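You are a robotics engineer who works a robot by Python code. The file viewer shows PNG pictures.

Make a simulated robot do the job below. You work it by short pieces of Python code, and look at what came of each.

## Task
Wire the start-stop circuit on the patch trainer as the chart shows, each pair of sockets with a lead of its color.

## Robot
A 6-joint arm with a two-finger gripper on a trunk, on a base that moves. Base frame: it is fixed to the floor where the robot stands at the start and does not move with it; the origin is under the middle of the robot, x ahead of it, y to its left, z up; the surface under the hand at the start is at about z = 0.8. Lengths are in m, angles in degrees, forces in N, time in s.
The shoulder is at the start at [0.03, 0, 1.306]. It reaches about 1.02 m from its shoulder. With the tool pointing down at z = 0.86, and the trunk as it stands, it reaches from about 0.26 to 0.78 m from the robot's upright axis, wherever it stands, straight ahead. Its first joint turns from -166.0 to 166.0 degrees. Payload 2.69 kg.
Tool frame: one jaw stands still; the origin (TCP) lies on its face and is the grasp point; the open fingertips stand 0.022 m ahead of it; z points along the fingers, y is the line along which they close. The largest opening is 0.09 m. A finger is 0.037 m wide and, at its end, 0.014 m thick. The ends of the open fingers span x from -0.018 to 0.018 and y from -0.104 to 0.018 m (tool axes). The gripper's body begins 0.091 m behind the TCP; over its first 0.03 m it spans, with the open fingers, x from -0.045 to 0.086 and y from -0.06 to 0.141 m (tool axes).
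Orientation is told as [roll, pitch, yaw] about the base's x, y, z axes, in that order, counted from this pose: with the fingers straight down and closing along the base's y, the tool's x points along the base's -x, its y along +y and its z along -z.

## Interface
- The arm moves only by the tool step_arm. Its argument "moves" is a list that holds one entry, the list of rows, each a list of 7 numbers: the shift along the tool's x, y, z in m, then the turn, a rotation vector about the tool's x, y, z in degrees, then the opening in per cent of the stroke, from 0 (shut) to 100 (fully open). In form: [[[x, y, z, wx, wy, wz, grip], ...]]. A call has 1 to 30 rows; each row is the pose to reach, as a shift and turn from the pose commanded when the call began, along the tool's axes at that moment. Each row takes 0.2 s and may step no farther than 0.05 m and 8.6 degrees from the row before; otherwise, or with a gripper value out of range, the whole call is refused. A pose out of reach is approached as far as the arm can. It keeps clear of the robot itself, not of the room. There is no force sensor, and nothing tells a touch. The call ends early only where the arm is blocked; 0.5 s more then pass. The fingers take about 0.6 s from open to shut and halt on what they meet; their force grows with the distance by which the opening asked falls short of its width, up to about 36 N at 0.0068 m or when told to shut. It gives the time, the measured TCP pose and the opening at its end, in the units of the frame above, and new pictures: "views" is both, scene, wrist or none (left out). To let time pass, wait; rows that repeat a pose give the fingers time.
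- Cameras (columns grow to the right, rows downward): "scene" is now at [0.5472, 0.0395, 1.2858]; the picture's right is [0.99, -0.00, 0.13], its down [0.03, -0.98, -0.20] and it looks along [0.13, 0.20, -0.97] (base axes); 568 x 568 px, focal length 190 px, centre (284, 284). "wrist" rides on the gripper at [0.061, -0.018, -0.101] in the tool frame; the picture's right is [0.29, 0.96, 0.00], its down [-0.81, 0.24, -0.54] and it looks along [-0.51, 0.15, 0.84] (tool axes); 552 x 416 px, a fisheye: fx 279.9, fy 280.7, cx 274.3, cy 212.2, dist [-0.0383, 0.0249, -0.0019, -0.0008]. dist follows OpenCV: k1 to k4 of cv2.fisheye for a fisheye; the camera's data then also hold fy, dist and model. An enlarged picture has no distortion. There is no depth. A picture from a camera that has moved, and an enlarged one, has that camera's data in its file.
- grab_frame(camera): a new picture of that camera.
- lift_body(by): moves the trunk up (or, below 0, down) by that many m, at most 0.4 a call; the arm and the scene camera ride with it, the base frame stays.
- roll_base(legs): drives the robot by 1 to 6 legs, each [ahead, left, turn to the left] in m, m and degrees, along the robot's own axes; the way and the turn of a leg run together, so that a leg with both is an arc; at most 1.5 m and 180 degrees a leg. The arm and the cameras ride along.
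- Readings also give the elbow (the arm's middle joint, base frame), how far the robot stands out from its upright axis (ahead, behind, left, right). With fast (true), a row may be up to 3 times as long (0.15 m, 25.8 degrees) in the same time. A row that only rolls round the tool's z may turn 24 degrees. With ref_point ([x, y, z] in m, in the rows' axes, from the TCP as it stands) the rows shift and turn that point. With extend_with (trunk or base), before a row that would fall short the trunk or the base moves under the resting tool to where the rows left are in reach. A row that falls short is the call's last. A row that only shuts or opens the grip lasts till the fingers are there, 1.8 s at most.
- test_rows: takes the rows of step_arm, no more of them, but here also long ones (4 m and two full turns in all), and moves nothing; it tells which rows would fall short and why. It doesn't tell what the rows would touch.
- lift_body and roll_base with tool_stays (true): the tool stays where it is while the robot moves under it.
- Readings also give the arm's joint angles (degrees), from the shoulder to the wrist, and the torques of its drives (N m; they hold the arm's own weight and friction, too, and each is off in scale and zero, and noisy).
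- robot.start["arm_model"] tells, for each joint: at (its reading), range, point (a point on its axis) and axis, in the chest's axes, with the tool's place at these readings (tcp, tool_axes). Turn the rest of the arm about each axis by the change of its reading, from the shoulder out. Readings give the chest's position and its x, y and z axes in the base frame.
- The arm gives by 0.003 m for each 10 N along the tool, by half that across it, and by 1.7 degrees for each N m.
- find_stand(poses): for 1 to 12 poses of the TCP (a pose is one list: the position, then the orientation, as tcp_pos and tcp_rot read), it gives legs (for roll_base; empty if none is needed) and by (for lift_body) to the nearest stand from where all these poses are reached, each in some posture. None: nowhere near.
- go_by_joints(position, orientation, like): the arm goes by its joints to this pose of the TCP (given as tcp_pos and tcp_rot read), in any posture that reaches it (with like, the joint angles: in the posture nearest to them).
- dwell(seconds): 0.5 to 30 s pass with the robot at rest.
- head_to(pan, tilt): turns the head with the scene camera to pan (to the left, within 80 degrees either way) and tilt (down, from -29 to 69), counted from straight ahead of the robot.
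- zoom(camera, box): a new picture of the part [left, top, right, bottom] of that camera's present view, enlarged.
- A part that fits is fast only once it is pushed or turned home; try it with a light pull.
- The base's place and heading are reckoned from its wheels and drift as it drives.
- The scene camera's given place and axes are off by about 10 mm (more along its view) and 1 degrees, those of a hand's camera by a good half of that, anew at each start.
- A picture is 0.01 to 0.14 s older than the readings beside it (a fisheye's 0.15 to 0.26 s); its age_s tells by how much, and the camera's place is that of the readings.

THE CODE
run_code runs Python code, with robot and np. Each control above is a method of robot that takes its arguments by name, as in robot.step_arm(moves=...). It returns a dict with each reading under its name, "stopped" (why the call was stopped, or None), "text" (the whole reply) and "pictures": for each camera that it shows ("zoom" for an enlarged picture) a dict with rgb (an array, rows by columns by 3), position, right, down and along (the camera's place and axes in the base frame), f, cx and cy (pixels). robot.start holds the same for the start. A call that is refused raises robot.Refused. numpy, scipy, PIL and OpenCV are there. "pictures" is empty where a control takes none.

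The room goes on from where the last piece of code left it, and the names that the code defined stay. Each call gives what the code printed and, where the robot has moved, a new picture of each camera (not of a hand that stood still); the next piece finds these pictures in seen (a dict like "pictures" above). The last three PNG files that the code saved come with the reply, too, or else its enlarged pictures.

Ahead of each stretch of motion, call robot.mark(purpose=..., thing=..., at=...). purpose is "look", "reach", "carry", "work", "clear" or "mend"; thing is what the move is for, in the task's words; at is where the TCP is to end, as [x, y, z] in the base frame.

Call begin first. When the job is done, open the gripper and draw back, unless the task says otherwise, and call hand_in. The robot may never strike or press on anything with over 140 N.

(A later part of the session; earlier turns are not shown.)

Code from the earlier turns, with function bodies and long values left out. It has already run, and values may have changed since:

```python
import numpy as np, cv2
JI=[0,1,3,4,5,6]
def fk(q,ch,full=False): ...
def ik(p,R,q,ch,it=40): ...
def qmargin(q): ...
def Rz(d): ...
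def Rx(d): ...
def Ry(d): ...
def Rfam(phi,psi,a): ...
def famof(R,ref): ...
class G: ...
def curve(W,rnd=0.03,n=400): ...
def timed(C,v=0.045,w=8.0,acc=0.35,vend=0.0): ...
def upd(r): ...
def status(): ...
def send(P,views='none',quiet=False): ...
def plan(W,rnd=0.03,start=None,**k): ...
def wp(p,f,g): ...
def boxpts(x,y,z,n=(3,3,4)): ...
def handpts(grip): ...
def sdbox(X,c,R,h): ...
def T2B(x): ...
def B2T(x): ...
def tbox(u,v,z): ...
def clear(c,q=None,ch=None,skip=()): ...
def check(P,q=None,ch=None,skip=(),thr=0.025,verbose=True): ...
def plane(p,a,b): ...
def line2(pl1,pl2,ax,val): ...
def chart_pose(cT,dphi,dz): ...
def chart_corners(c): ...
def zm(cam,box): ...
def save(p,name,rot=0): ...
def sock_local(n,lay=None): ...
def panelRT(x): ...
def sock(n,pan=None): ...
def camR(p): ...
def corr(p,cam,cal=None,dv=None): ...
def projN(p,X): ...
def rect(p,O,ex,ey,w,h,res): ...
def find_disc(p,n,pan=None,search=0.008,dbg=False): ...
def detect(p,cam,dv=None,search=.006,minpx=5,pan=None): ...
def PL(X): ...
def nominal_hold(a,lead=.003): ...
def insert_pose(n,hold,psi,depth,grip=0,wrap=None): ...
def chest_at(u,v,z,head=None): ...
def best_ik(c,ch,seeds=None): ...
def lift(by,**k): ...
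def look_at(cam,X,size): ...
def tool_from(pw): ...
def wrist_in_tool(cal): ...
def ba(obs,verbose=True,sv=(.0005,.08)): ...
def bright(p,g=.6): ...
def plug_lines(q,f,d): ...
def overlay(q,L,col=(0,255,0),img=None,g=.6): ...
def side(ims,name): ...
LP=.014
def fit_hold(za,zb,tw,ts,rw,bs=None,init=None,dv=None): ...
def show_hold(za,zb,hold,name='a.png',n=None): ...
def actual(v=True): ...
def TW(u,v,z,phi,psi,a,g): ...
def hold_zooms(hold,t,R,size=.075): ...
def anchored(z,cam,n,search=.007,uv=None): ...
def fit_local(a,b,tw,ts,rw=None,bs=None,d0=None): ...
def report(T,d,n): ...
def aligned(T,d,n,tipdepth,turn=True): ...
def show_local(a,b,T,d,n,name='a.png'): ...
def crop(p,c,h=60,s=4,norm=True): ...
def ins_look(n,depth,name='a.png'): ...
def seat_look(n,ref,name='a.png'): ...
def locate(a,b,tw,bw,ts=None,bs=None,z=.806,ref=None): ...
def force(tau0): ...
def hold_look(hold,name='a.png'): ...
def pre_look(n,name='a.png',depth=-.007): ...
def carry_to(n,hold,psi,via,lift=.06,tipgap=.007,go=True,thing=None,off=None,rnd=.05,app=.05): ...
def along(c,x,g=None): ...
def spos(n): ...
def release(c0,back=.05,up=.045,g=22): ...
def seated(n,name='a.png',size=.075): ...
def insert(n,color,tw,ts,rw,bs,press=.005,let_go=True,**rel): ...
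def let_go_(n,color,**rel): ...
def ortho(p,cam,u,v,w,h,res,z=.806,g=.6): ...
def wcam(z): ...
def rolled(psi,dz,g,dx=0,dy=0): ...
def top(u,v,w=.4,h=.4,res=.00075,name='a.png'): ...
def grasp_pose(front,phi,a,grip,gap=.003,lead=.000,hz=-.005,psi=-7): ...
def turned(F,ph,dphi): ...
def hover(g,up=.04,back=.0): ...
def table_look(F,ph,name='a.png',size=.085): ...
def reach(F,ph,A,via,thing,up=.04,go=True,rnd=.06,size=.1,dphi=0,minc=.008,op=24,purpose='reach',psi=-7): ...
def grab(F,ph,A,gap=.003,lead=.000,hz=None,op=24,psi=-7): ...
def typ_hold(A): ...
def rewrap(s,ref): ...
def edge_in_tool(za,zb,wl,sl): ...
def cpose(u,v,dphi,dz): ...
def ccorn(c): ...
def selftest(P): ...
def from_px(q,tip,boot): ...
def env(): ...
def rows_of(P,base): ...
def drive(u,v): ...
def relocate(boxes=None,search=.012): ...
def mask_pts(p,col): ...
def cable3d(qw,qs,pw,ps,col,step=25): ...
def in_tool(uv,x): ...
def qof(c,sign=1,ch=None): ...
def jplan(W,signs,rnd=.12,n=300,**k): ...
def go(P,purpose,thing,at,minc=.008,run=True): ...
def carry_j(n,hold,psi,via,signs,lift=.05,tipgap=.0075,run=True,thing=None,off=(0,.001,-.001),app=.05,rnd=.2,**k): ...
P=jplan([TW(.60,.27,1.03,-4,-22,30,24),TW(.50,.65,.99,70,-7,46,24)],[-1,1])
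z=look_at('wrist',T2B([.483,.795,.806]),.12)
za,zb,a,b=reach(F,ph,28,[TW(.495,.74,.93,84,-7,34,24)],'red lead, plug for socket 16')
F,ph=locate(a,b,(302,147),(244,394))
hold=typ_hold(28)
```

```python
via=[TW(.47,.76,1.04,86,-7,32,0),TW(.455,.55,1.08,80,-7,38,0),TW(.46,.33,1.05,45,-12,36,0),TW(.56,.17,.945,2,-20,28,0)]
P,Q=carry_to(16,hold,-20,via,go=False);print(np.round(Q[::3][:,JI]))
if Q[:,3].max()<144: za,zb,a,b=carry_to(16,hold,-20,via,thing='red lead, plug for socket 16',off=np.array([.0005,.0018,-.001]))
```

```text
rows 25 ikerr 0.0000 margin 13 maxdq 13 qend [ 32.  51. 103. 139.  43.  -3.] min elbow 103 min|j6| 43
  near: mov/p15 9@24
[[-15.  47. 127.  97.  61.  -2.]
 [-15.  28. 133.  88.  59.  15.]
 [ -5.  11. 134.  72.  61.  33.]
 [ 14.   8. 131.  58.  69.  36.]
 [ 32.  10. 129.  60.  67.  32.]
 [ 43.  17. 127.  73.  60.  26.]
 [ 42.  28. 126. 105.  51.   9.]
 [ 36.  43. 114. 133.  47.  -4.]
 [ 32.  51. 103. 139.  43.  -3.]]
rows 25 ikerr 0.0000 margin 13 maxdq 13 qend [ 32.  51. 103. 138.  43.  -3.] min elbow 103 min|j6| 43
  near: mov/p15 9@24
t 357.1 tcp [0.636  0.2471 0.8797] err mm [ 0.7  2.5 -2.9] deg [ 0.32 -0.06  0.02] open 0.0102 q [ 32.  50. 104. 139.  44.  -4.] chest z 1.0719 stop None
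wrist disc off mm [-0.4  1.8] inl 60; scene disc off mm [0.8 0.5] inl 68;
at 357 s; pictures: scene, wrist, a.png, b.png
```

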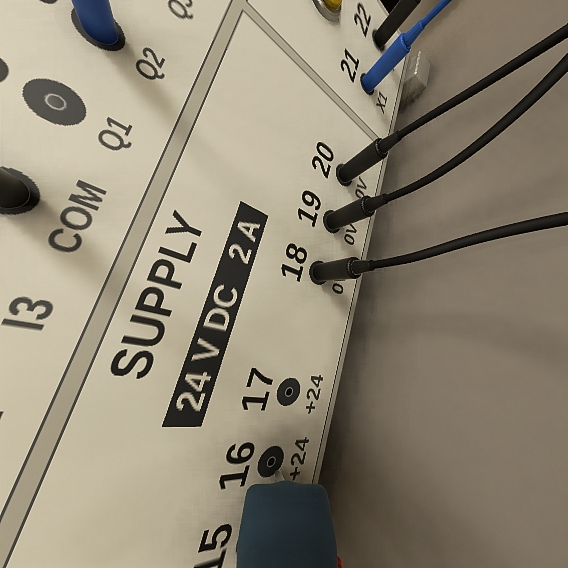

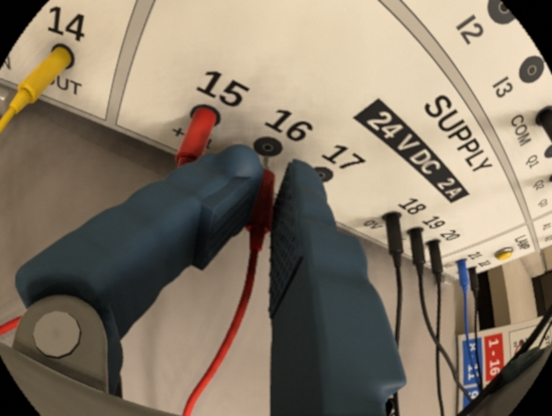

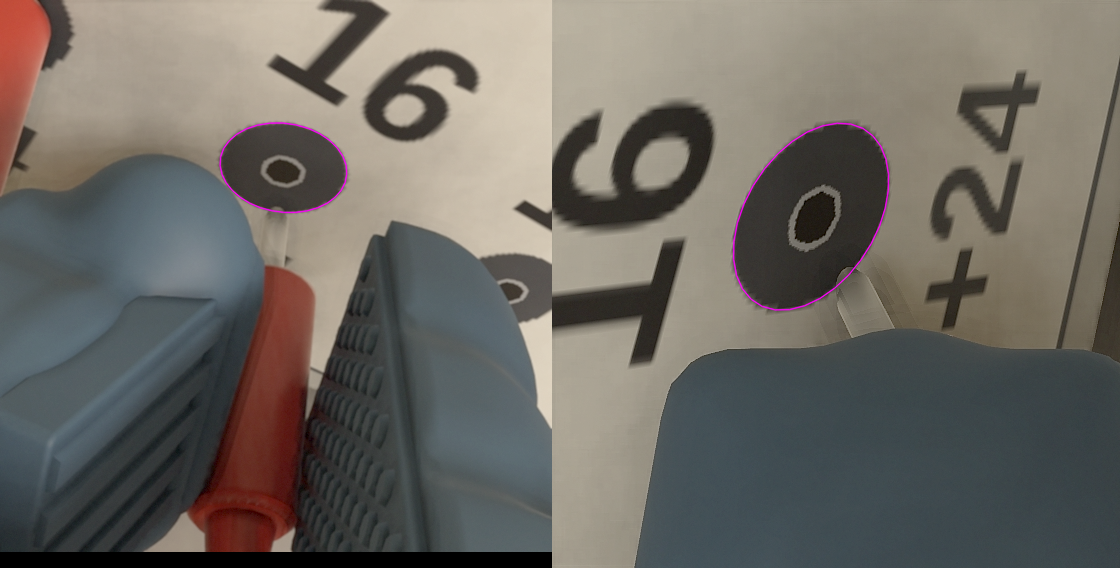

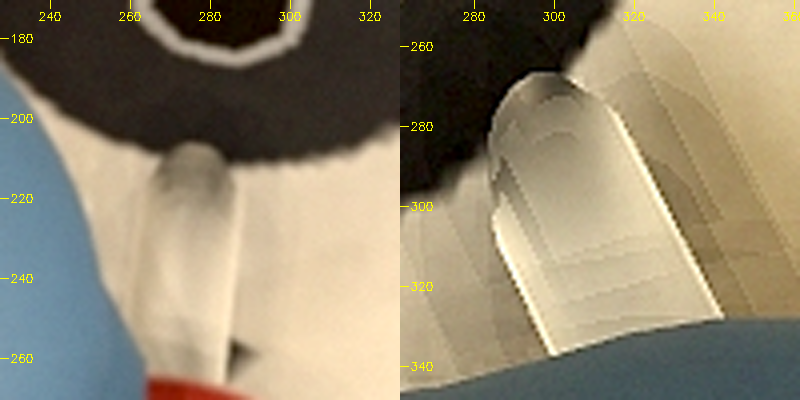

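```python
ok=insert(16,'red',(276,208),(296,269),(243,521),(320,330),up=.03,back=.06,g=19); print(ok)
```

```text
res [ 0.6  1.2 -2.8  2.   0.1  0.  -0.  -2.3  3.3]
tip: depth -6.7 left 0.0 up -0.4 mm; axis left 0.4 up 0.1 deg
fed: depth 5.0 force [ 6.4 -2.1 -0.7] 0.0102
pressed: depth 14.7 force [11.9 -2.7 -0. ] 0.0097
pulled: depth 14.4 force [-0.2  1.1  2.3]
pulled: depth 14.5 force [-3.8  0.5  1.9]
t 363.0 tcp [0.5964 0.2458 0.9105] err mm [ 1.4  2.  -2.2] deg [ 0.34 -0.13  0.35] open 0.0167 q [ 34.  44. 111. 137.  45.  -3.] chest z 1.0703 stop None
wrist disc off mm [-0.   1.4] inl 33; scene disc off mm [1.  0.4] inl 38; 
True
at 363 s; pictures: scene, wrist, a.png
```

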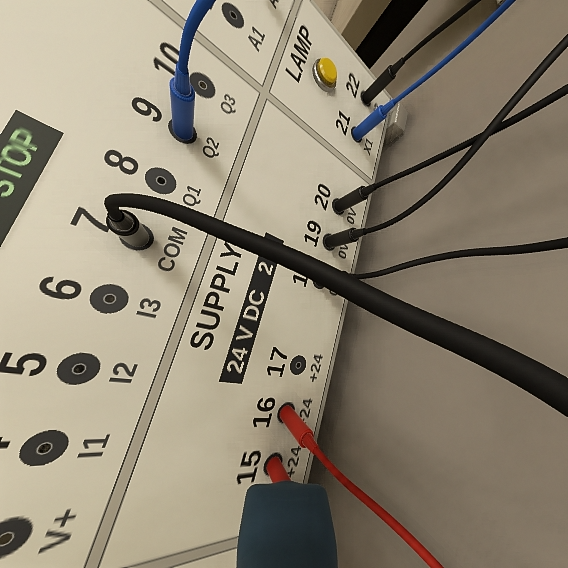

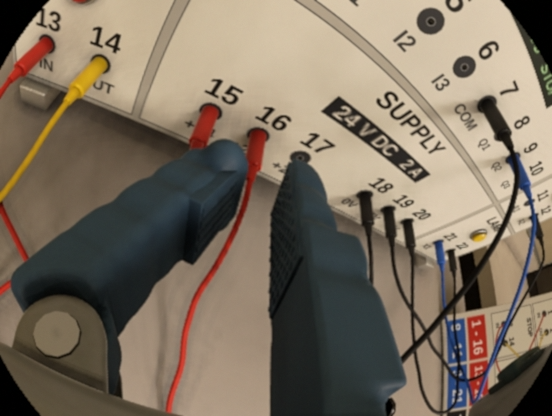

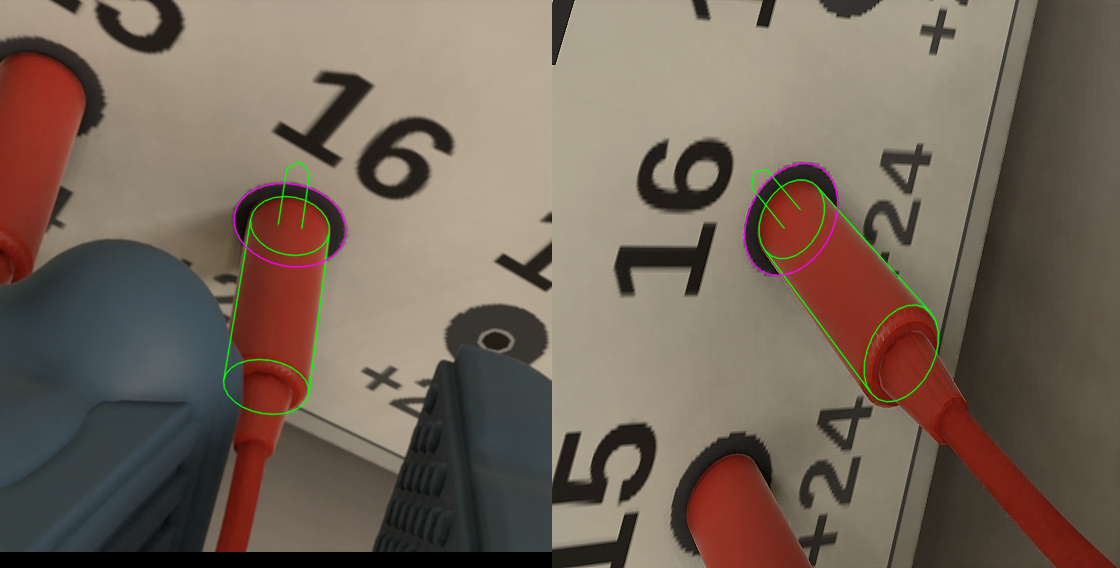

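```python
P=plan([TW(.55,.15,.96,8,-15,32,24),TW(.47,.28,.98,55,-7,38,24),TW(.45,.39,.94,90,-7,34,24)],rnd=.06)
go(P,'reach','red lead, free plug for socket 1',T2B([.44,.44,.824]))
top(.52,.45,w=.45,h=.4,res=.0007,name='b.png')
```

```text
rows 15 ikerr 0.0000 margin 30 maxdq 15 qend [ 32.  37. 112.  42.  78.  16.] min elbow 112 min|j6| 45
  near: 
t 366.3 tcp [0.3694 0.4747 0.9398] err mm [ 0.4  3.6 -0.2] deg [-0.08  0.02  0.39] open 0.0211 q [ 32.  37. 112.  42.  78.  16.] chest z 1.0703 stop None
true-cmd mm [-0.   2.3 -0.1] deg [0.02 0.03 0.45]
at 366 s; pictures: scene, wrist, b.png
```

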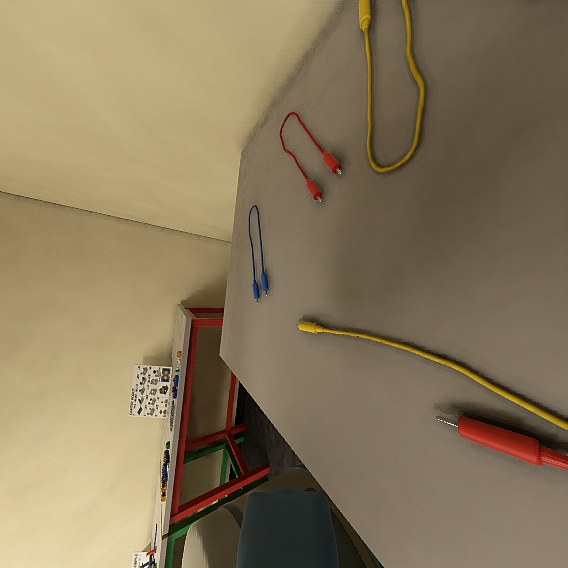

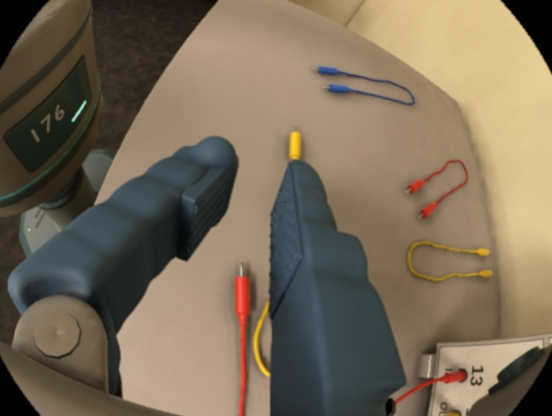

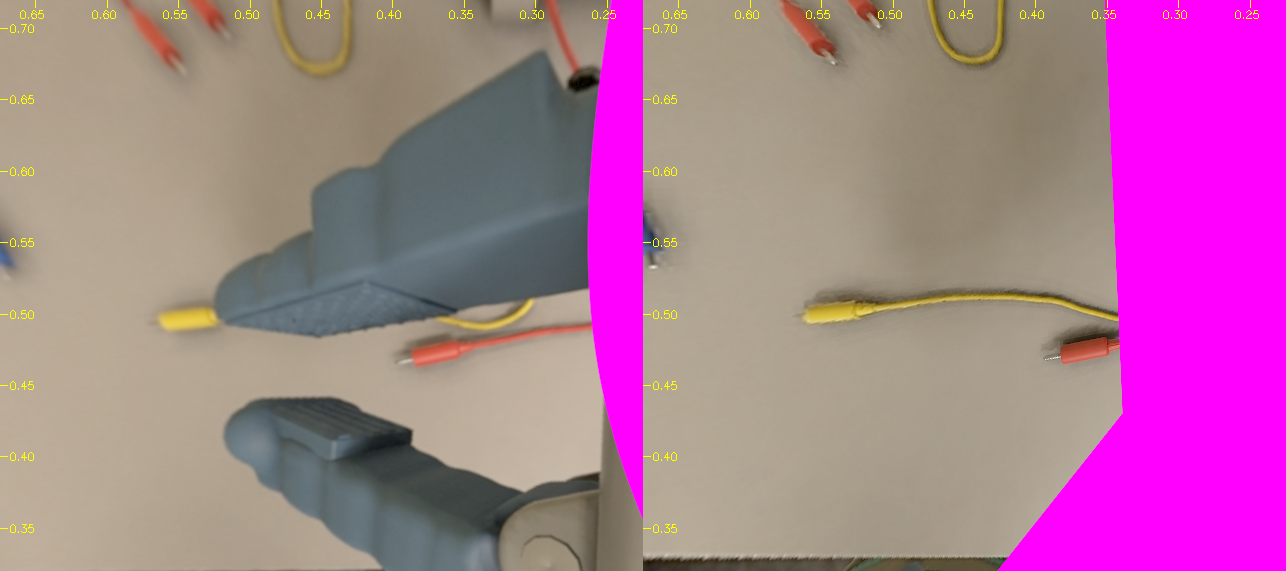

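```python
z=look_at('wrist',T2B([.48,.355,.806]),.11);q=corr(z,'wrist');z2=look_at('scene',T2B([.48,.37,.806]),.08);q2=corr(z2,'scene')
side([bright(z),bright(z2)],'a.png')
top(.485,.35,w=.14,h=.1,res=.00022,name='b.png')
```

```text
at 366 s; pictures: a.png, b.png
```

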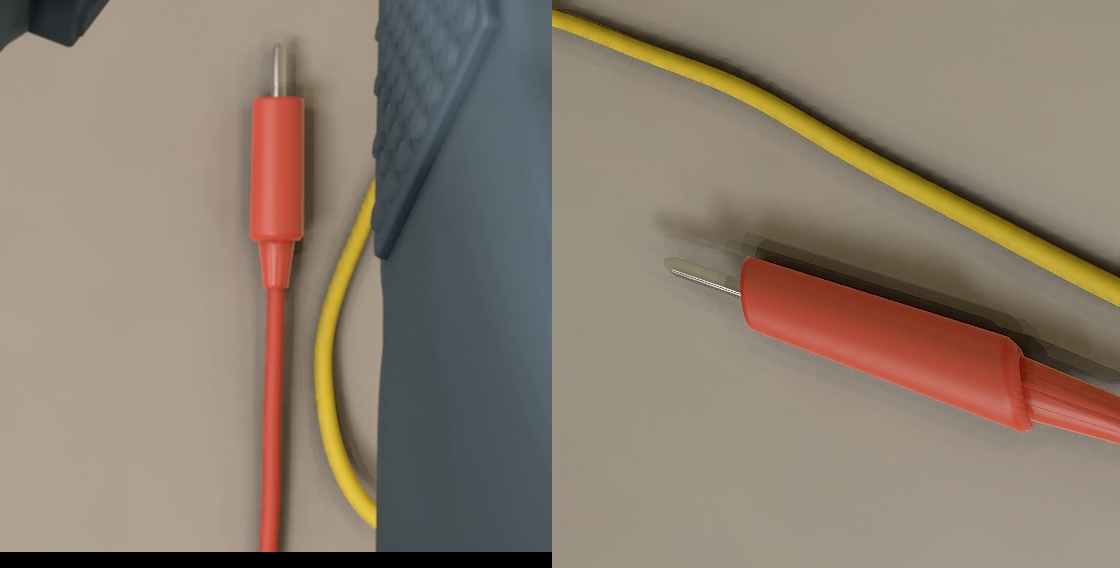

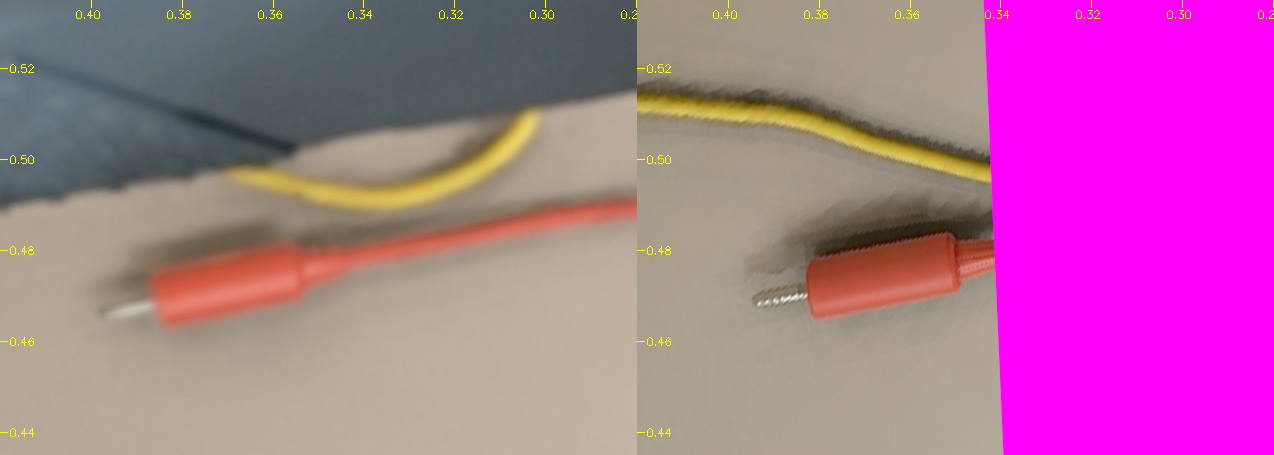

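```python
F,ph=from_px(q,(279,44),(275,287))
za,zb,a,b=reach(F,ph,28,[],'red lead, free plug for socket 1',dphi=-4,up=.035,minc=.005)
```

```text
[0.4669 0.398  0.806 ] 101.82912992571306
rows 5 ikerr 0.0000 margin 29 maxdq 6 qend [31. 55. 94. 38. 86. 13.] min elbow 94 min|j6| 79
  near: head/p14 23@4, mov/table 27@4
rows 1 ikerr 0.0000 margin 31 maxdq 4 qend [31. 59. 93. 38. 84. 11.] min elbow 93 min|j6| 84
  near: head/p14 2@0, body/table 17@0, head/p15 20@0, head/table 20@0, head/p13 23@0
t 367.8 tcp [0.408  0.4482 0.857 ] err mm [ 1.6  2.8 -1. ] deg [0.3  0.27 0.16] open 0.0211 q [31. 55. 95. 38. 86. 12.] chest z 1.0704 stop None
true-cmd mm [ 0.7  1.7 -2.7] deg [0.32 0.18 0.18]
at 368 s; pictures: scene, wrist, a.png
```

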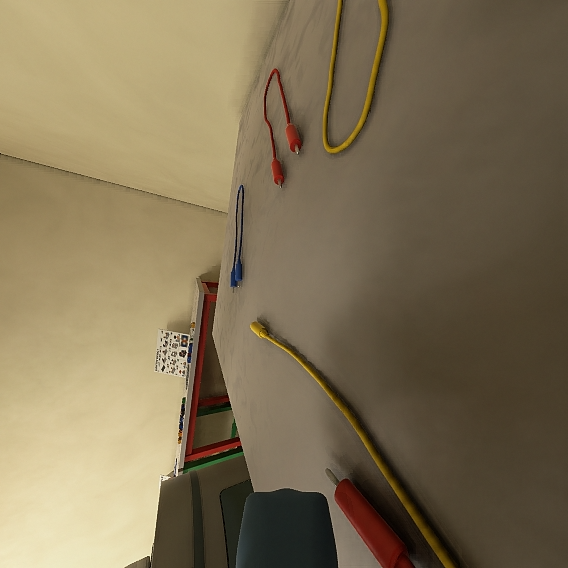

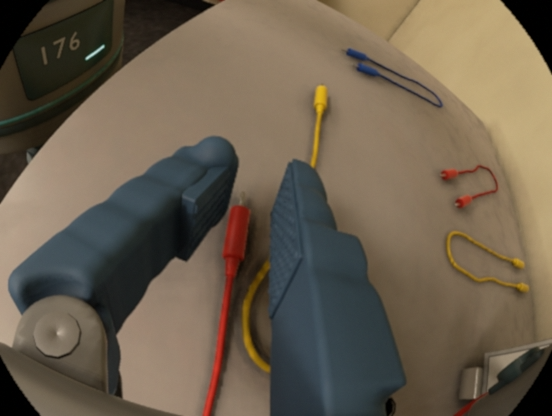

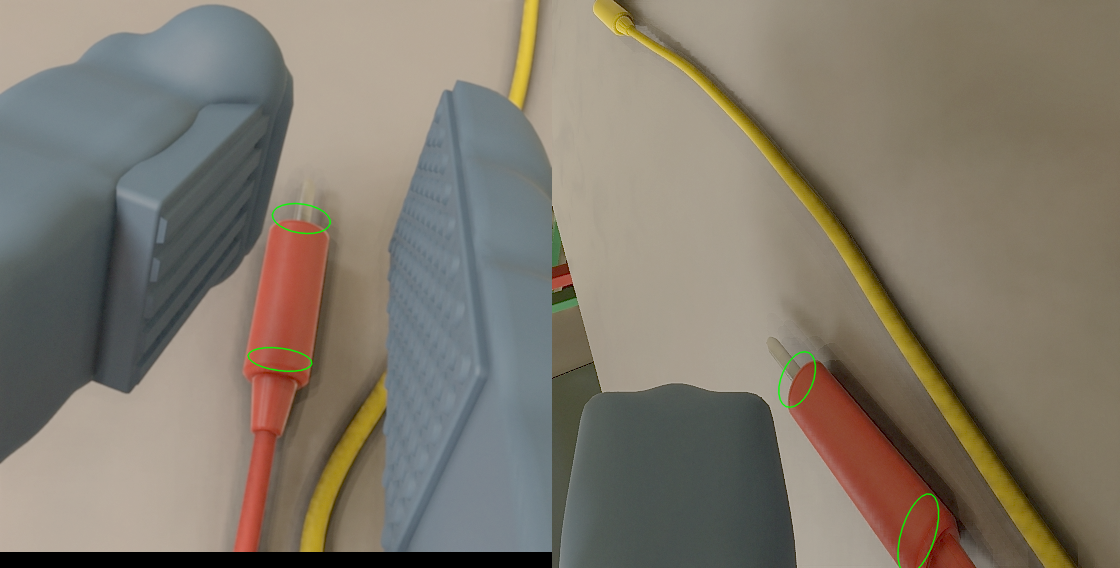

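```python
F,ph=locate(a,b,(309,181),(266,432))
t,R=grab(*turned(F,ph,-3),28,gap=.0025,lead=.001,psi=-8); 
hold=typ_hold(28); za,zb=hold_look(hold)[:2]
```

```text
wrist: tip [0.4684 0.3936 0.806 ] len 54.5 phi(table) 100.8
touch -9.3 N; t 369.7 tcp [0.4043 0.4395 0.8231] err mm [-1.3  1.6 -0.9] deg [ 0.25 -0.14  0.13] open 0.01 q [32. 59. 93. 38. 84. 10.] chest z 1.0703 stop None
true-cmd mm [-1.8  1.7  0.1] deg [0.44 0.   0.18]
force [ 2.7 -0.5 -5.6] C1 z 0.7982 reading 0.7972
at 370 s; pictures: scene, wrist, a.png
```

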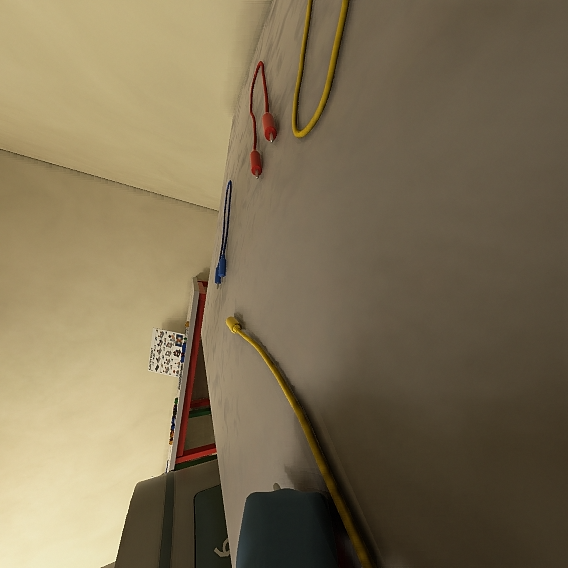

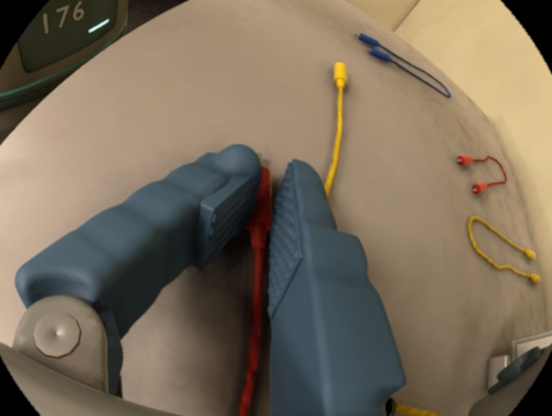

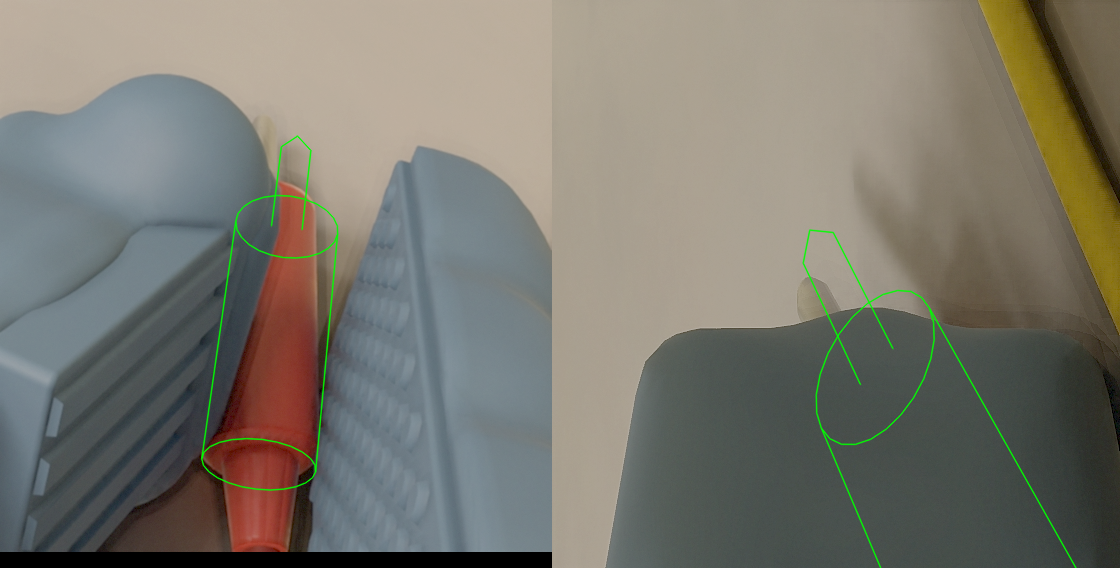

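```python
hold=fit_hold(za,zb,(262,116),(254,279),(257,452),init=hold)
for psi in(10,0,-10,-20):
    s=insert_pose(1,hold,psi,0);print(psi,np.round(qof(s,1)[JI]),{k:round(v*1000) for k,v in clear(s).items() if v<.04})
via=[TW(.47,.34,.95,80,-7,32,0),TW(.50,.30,1.02,35,-5,34,0),TW(.57,.29,1.04,0,-3,30,0)]
P,Q=carry_to(1,hold,-3,via,go=False,lift=.05);print(np.round(Q[::2][:,JI]));print(selftest(P))
```

```text
hold f mm [ -0.9 -11.6  33.6] alpha 27.0 yaw -9.1 res [-2.6  3.7 -3.4 -1.3 -0.   0. ]
10 [ 18.  28. 116. 134.  32.  40.] {('fix', 'panel'): 3, ('mov', 'panel'): 0, ('fix', 'START'): 16, ('mov', 'START'): 16}
0 [ 16.  27. 118. 148.  31.  20.] {('fix', 'panel'): 3, ('mov', 'panel'): 0, ('fix', 'START'): 14, ('mov', 'START'): 14}
-10 [ 13.  27. 120. 162.  33.  -0.] {('fix', 'panel'): 3, ('mov', 'panel'): 0, ('fix', 'START'): 13, ('mov', 'START'): 15}
-20 [ 11.  27. 122. 173.  37. -18.] {('fix', 'panel'): 3, ('mov', 'panel'): 0, ('fix', 'START'): 10, ('mov', 'START'): 17}
rows 18 ikerr 0.0000 margin 13 maxdq 18 qend [ 16.  25. 122. 151.  33.  13.] min elbow 93 min|j6| 33
  near: head/p14 17@0
[[ 32.  58.  93.  38.  84.  11.]
 [ 34.  46. 101.  42.  83.  16.]
 [ 38.  37. 109.  49.  78.  22.]
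 [ 40.  31. 115.  58.  72.  28.]
 [ 41.  25. 121.  68.  64.  33.]
 [ 39.  20. 126.  81.  55.  36.]
 [ 34.  17. 130. 100.  45.  35.]
 [ 24.  18. 130. 132.  36.  23.]
 [ 17.  24. 124. 150.  34.  14.]]
True
at 370 s; pictures: scene, wrist
```

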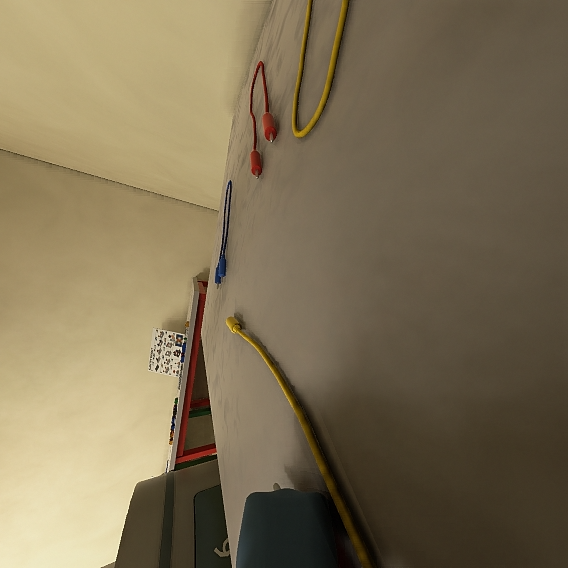

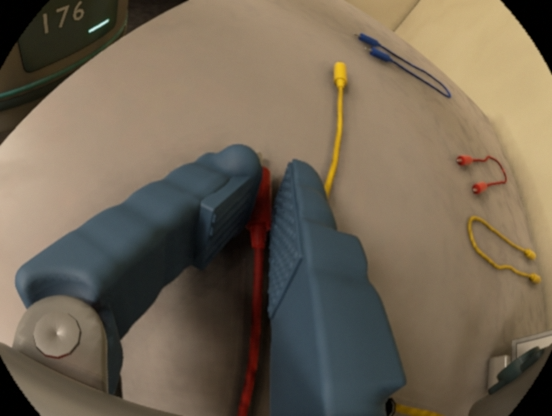

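```python
za,zb,a,b=carry_to(1,hold,0,via,lift=.05,thing='red lead, plug for socket 1',off=np.array([.0005,.0015,-.001]))
```

```text
rows 18 ikerr 0.0000 margin 16 maxdq 16 qend [ 17.  25. 122. 147.  33.  20.] min elbow 93 min|j6| 33
  near: head/p14 17@0
t 373.7 tcp [0.6011 0.418  1.0196] err mm [-0.3  3.3 -2.6] deg [0.19 0.14 0.26] open 0.01 q [ 17.  25. 122. 146.  33.  20.] chest z 1.0714 stop None
wrist disc off mm [-1.7 -1.6] inl 64; scene disc off mm [0.7 0.1] inl 55;
at 374 s; pictures: scene, wrist, a.png, b.png
```

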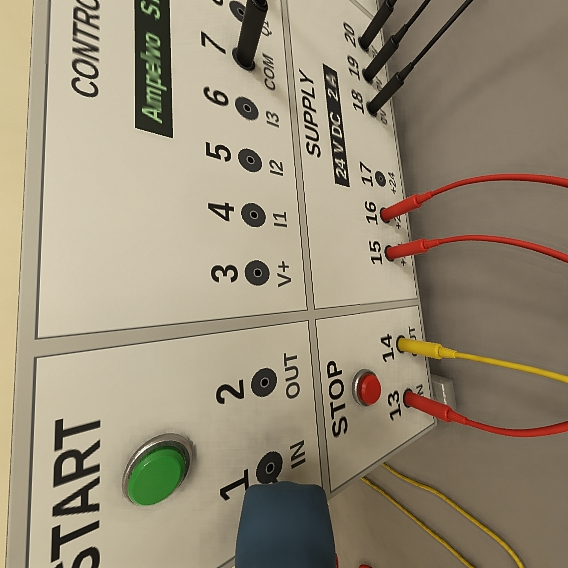

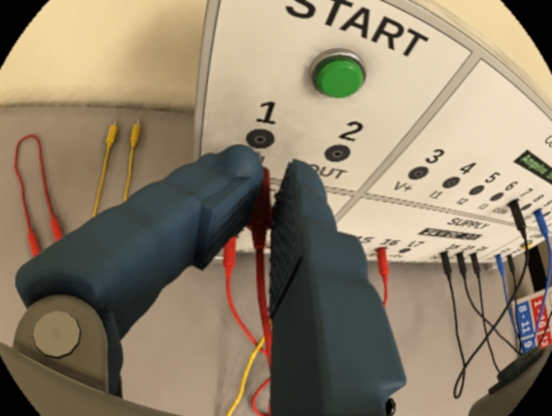

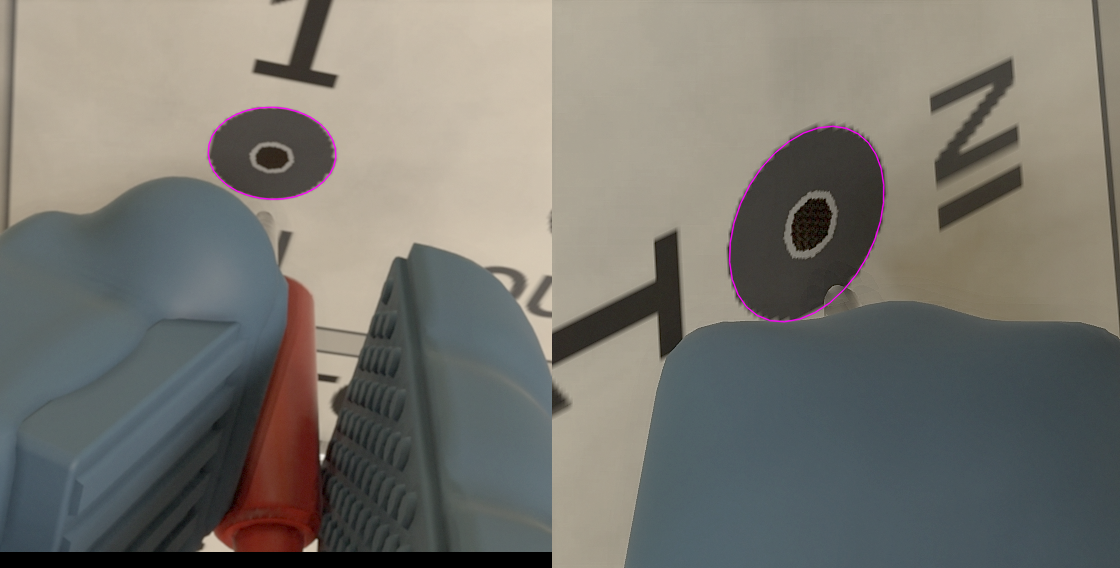

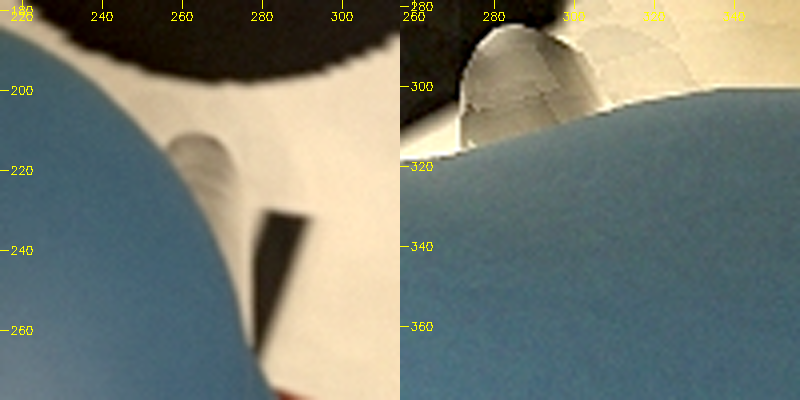

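```python
ok=insert(1,'red',(263,212),(283,287),(266,532),(296,310),up=.025,back=.06,g=22); print(ok)
```

```text
res [ 7.4 -9.5  5.3  5.4  0.3  1.6 -0.1 -1.5  3.8]
tip: depth -8.6 left 0.2 up 0.3 mm; axis left 1.2 up 6.2 deg
not inserted: check first
False
at 374 s; pictures: a.png
```

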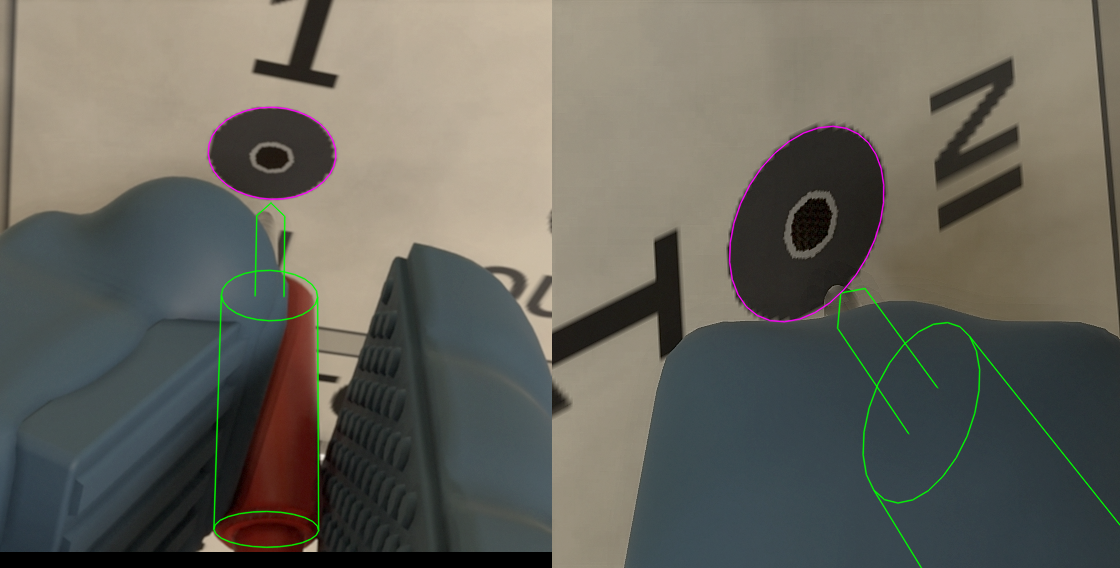

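```python
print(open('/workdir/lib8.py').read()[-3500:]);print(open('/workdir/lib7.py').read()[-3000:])
za,zb,a,b=pre_look(1)
```

```text
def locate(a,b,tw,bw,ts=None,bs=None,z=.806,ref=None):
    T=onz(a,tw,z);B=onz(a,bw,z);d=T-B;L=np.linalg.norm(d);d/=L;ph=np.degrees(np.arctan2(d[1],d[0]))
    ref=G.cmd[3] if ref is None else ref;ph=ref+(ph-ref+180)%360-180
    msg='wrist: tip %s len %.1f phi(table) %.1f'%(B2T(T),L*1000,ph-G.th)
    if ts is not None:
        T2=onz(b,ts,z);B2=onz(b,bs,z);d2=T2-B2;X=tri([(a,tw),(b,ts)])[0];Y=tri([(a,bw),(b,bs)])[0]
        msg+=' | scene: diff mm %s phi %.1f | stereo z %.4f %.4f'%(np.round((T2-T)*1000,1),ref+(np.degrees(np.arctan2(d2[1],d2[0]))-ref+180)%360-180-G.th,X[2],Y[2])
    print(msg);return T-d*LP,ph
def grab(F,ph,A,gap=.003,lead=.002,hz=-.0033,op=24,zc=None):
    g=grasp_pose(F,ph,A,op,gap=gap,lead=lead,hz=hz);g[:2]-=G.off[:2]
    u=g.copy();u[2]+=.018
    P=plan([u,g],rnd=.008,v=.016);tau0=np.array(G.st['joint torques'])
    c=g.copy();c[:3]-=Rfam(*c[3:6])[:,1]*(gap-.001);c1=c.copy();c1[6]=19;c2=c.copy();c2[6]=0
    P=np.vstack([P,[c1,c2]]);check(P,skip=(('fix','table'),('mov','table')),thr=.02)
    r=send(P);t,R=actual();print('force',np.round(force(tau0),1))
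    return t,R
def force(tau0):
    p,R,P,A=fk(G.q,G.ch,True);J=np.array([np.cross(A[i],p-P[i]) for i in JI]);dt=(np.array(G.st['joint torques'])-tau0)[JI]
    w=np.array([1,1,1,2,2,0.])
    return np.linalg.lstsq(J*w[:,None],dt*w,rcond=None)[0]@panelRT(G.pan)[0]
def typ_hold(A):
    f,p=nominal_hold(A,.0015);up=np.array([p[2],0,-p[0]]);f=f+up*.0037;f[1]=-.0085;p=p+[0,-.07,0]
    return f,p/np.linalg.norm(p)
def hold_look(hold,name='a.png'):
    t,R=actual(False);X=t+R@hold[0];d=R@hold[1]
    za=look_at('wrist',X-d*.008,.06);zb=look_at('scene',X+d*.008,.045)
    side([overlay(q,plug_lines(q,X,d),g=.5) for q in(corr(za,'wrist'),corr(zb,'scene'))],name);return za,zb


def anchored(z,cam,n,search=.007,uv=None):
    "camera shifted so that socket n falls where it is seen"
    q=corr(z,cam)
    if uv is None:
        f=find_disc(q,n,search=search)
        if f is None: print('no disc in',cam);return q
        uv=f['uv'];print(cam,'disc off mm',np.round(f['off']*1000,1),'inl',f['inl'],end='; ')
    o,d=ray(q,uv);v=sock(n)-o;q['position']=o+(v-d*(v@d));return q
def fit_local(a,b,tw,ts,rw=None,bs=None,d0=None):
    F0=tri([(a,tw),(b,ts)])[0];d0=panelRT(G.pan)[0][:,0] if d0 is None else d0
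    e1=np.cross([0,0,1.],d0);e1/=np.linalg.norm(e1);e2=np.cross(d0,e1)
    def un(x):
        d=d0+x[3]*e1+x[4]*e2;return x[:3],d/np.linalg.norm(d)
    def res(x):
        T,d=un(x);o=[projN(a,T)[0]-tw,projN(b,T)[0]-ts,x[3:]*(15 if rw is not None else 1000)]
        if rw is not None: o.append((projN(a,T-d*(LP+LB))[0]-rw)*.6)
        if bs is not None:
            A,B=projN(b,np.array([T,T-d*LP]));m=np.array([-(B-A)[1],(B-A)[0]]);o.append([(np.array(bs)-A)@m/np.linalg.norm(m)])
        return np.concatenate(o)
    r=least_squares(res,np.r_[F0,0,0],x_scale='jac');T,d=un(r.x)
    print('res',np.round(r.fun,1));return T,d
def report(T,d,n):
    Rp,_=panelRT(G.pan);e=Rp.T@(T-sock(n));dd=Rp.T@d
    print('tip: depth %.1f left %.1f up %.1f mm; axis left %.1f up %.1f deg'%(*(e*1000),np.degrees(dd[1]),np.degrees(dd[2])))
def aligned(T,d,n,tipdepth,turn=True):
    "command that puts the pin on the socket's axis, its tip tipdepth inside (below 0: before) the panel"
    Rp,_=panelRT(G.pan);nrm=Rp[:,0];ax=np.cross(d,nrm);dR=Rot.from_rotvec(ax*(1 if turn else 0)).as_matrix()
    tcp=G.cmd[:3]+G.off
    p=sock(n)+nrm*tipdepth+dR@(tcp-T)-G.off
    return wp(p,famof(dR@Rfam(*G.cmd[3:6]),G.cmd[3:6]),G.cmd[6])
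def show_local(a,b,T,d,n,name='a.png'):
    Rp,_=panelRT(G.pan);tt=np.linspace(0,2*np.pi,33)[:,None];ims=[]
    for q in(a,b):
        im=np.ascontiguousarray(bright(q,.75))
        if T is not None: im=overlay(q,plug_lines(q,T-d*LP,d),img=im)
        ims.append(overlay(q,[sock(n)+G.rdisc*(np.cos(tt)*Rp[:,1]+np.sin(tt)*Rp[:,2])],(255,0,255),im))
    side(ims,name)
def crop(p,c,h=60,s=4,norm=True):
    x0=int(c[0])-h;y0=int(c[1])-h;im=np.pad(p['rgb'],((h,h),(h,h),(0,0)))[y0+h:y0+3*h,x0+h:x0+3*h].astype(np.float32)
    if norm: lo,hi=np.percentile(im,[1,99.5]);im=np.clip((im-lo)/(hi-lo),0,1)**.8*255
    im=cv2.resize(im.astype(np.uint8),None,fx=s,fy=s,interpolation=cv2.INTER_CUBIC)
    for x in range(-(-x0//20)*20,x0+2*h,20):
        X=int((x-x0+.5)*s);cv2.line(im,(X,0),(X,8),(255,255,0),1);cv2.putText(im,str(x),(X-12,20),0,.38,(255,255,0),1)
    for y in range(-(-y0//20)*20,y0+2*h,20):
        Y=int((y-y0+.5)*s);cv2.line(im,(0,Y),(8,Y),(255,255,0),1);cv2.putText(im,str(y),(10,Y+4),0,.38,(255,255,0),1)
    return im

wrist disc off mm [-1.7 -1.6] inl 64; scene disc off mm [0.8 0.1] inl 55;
at 374 s; pictures: a.png, b.png
```

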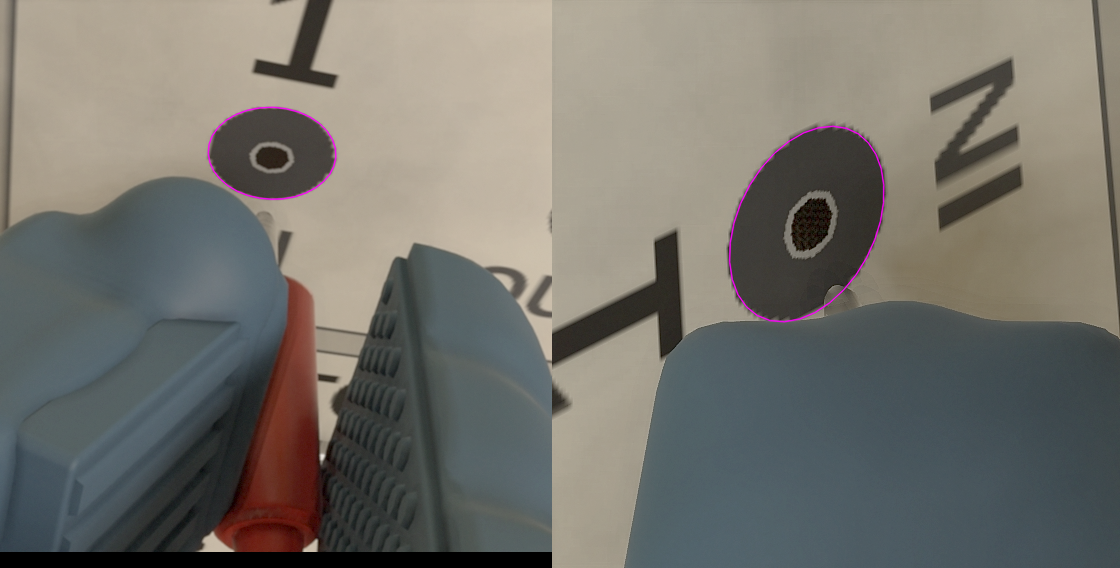

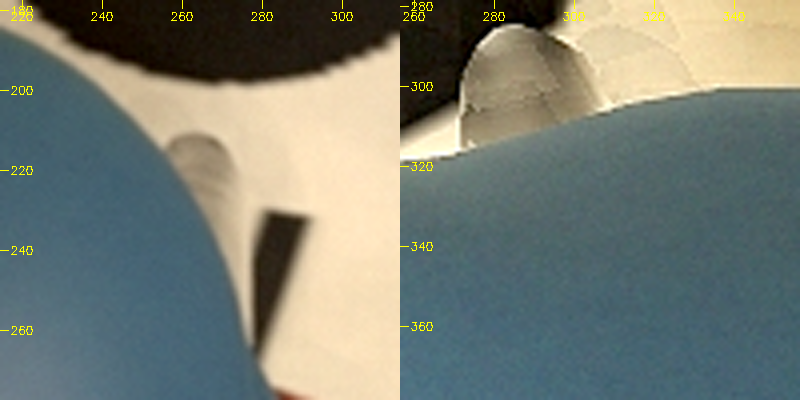

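```python
print(za.get('age_s'),zb.get('age_s'))
upd(robot.dwell(seconds=.5));status()
za,zb,a,b=pre_look(1)
```

```text
0.247 0.041
t 374.2 tcp [0.601  0.418  1.0195] err mm [-0.4  3.3 -2.7] deg [0.19 0.04 0.36] open 0.01 q [ 17.  25. 122. 146.  33.  20.] chest z 1.0714 stop None
wrist disc off mm [-1.5  2.1] inl 55; scene disc off mm [0.7 0.2] inl 55;
at 374 s; pictures: scene, wrist, a.png, b.png
```

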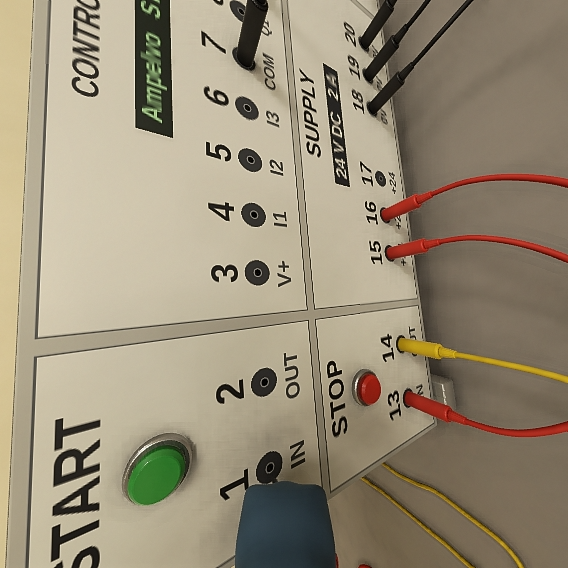

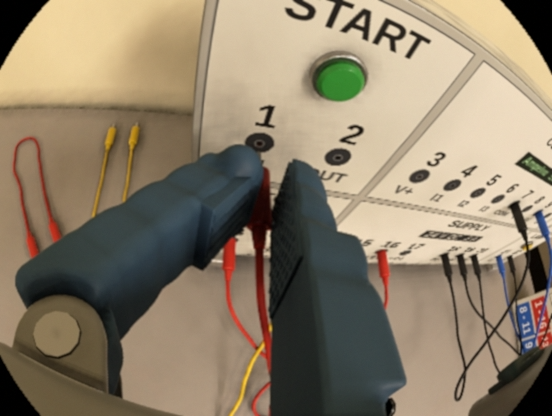

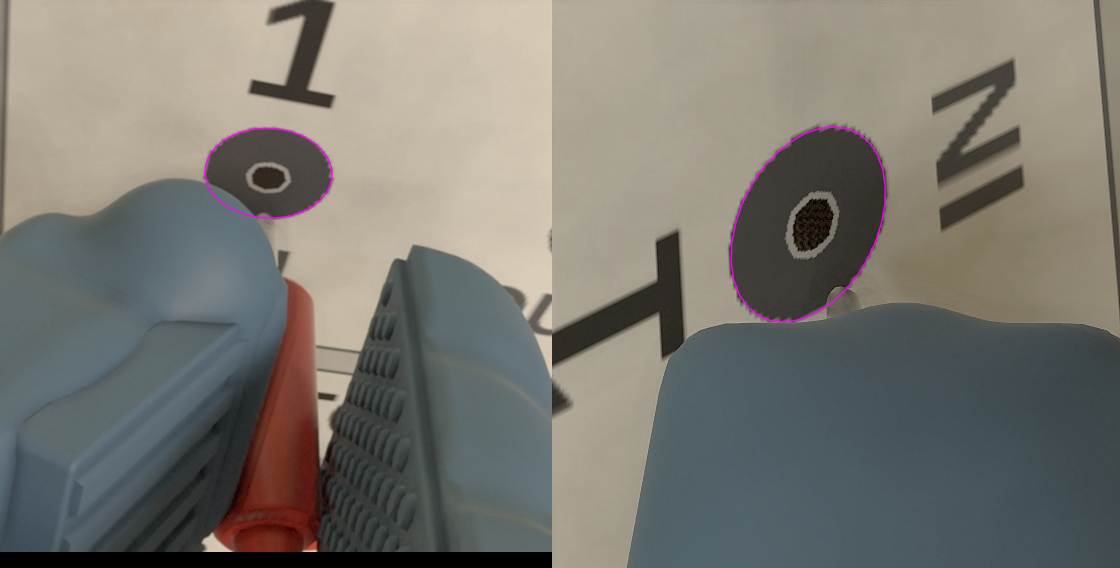

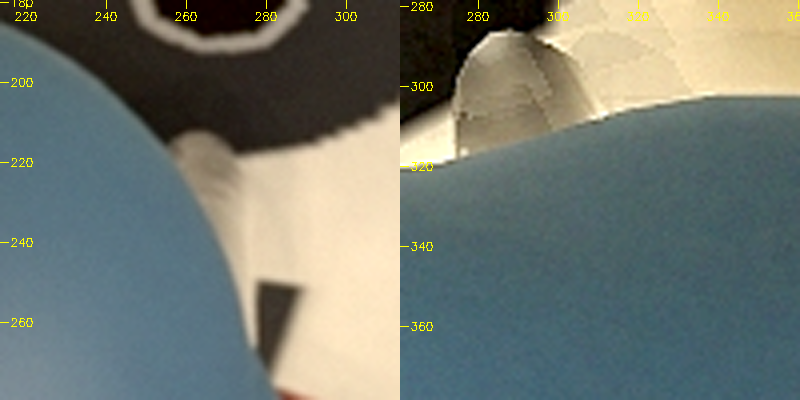

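```python
ok=insert(1,'red',(263,214),(285,289),(266,534),(298,312),up=.025,back=.06,g=22); print(ok)
```

```text
res [-0.1  0.5 -0.7  0.2  0.5  0.9 -0.  -0.3  0.5]
tip: depth -7.4 left 0.7 up 0.4 mm; axis left 1.9 up 3.4 deg
fed: depth 6.2 force [ 3.8 -0.8  1.1] 0.0097
pressed: depth 14.7 force [13.3 -2.9  2.2] 0.0097
pulled: depth 14.4 force [-1.2 -0.4  3.5]
pulled: depth 14.3 force [-5.2 -0.3  4.7]
t 380.0 tcp [0.567  0.4057 1.0473] err mm [ 2.4  3.  -1.5] deg [ 0.2  -0.26  0.41] open 0.0201 q [ 19.  18. 126. 140.  29.  25.] chest z 1.0713 stop None
wrist disc off mm [-0.6  3.4] inl 35; scene disc off mm [0.7 0.2] inl 37; 
True
at 380 s; pictures: scene, wrist, a.png
```

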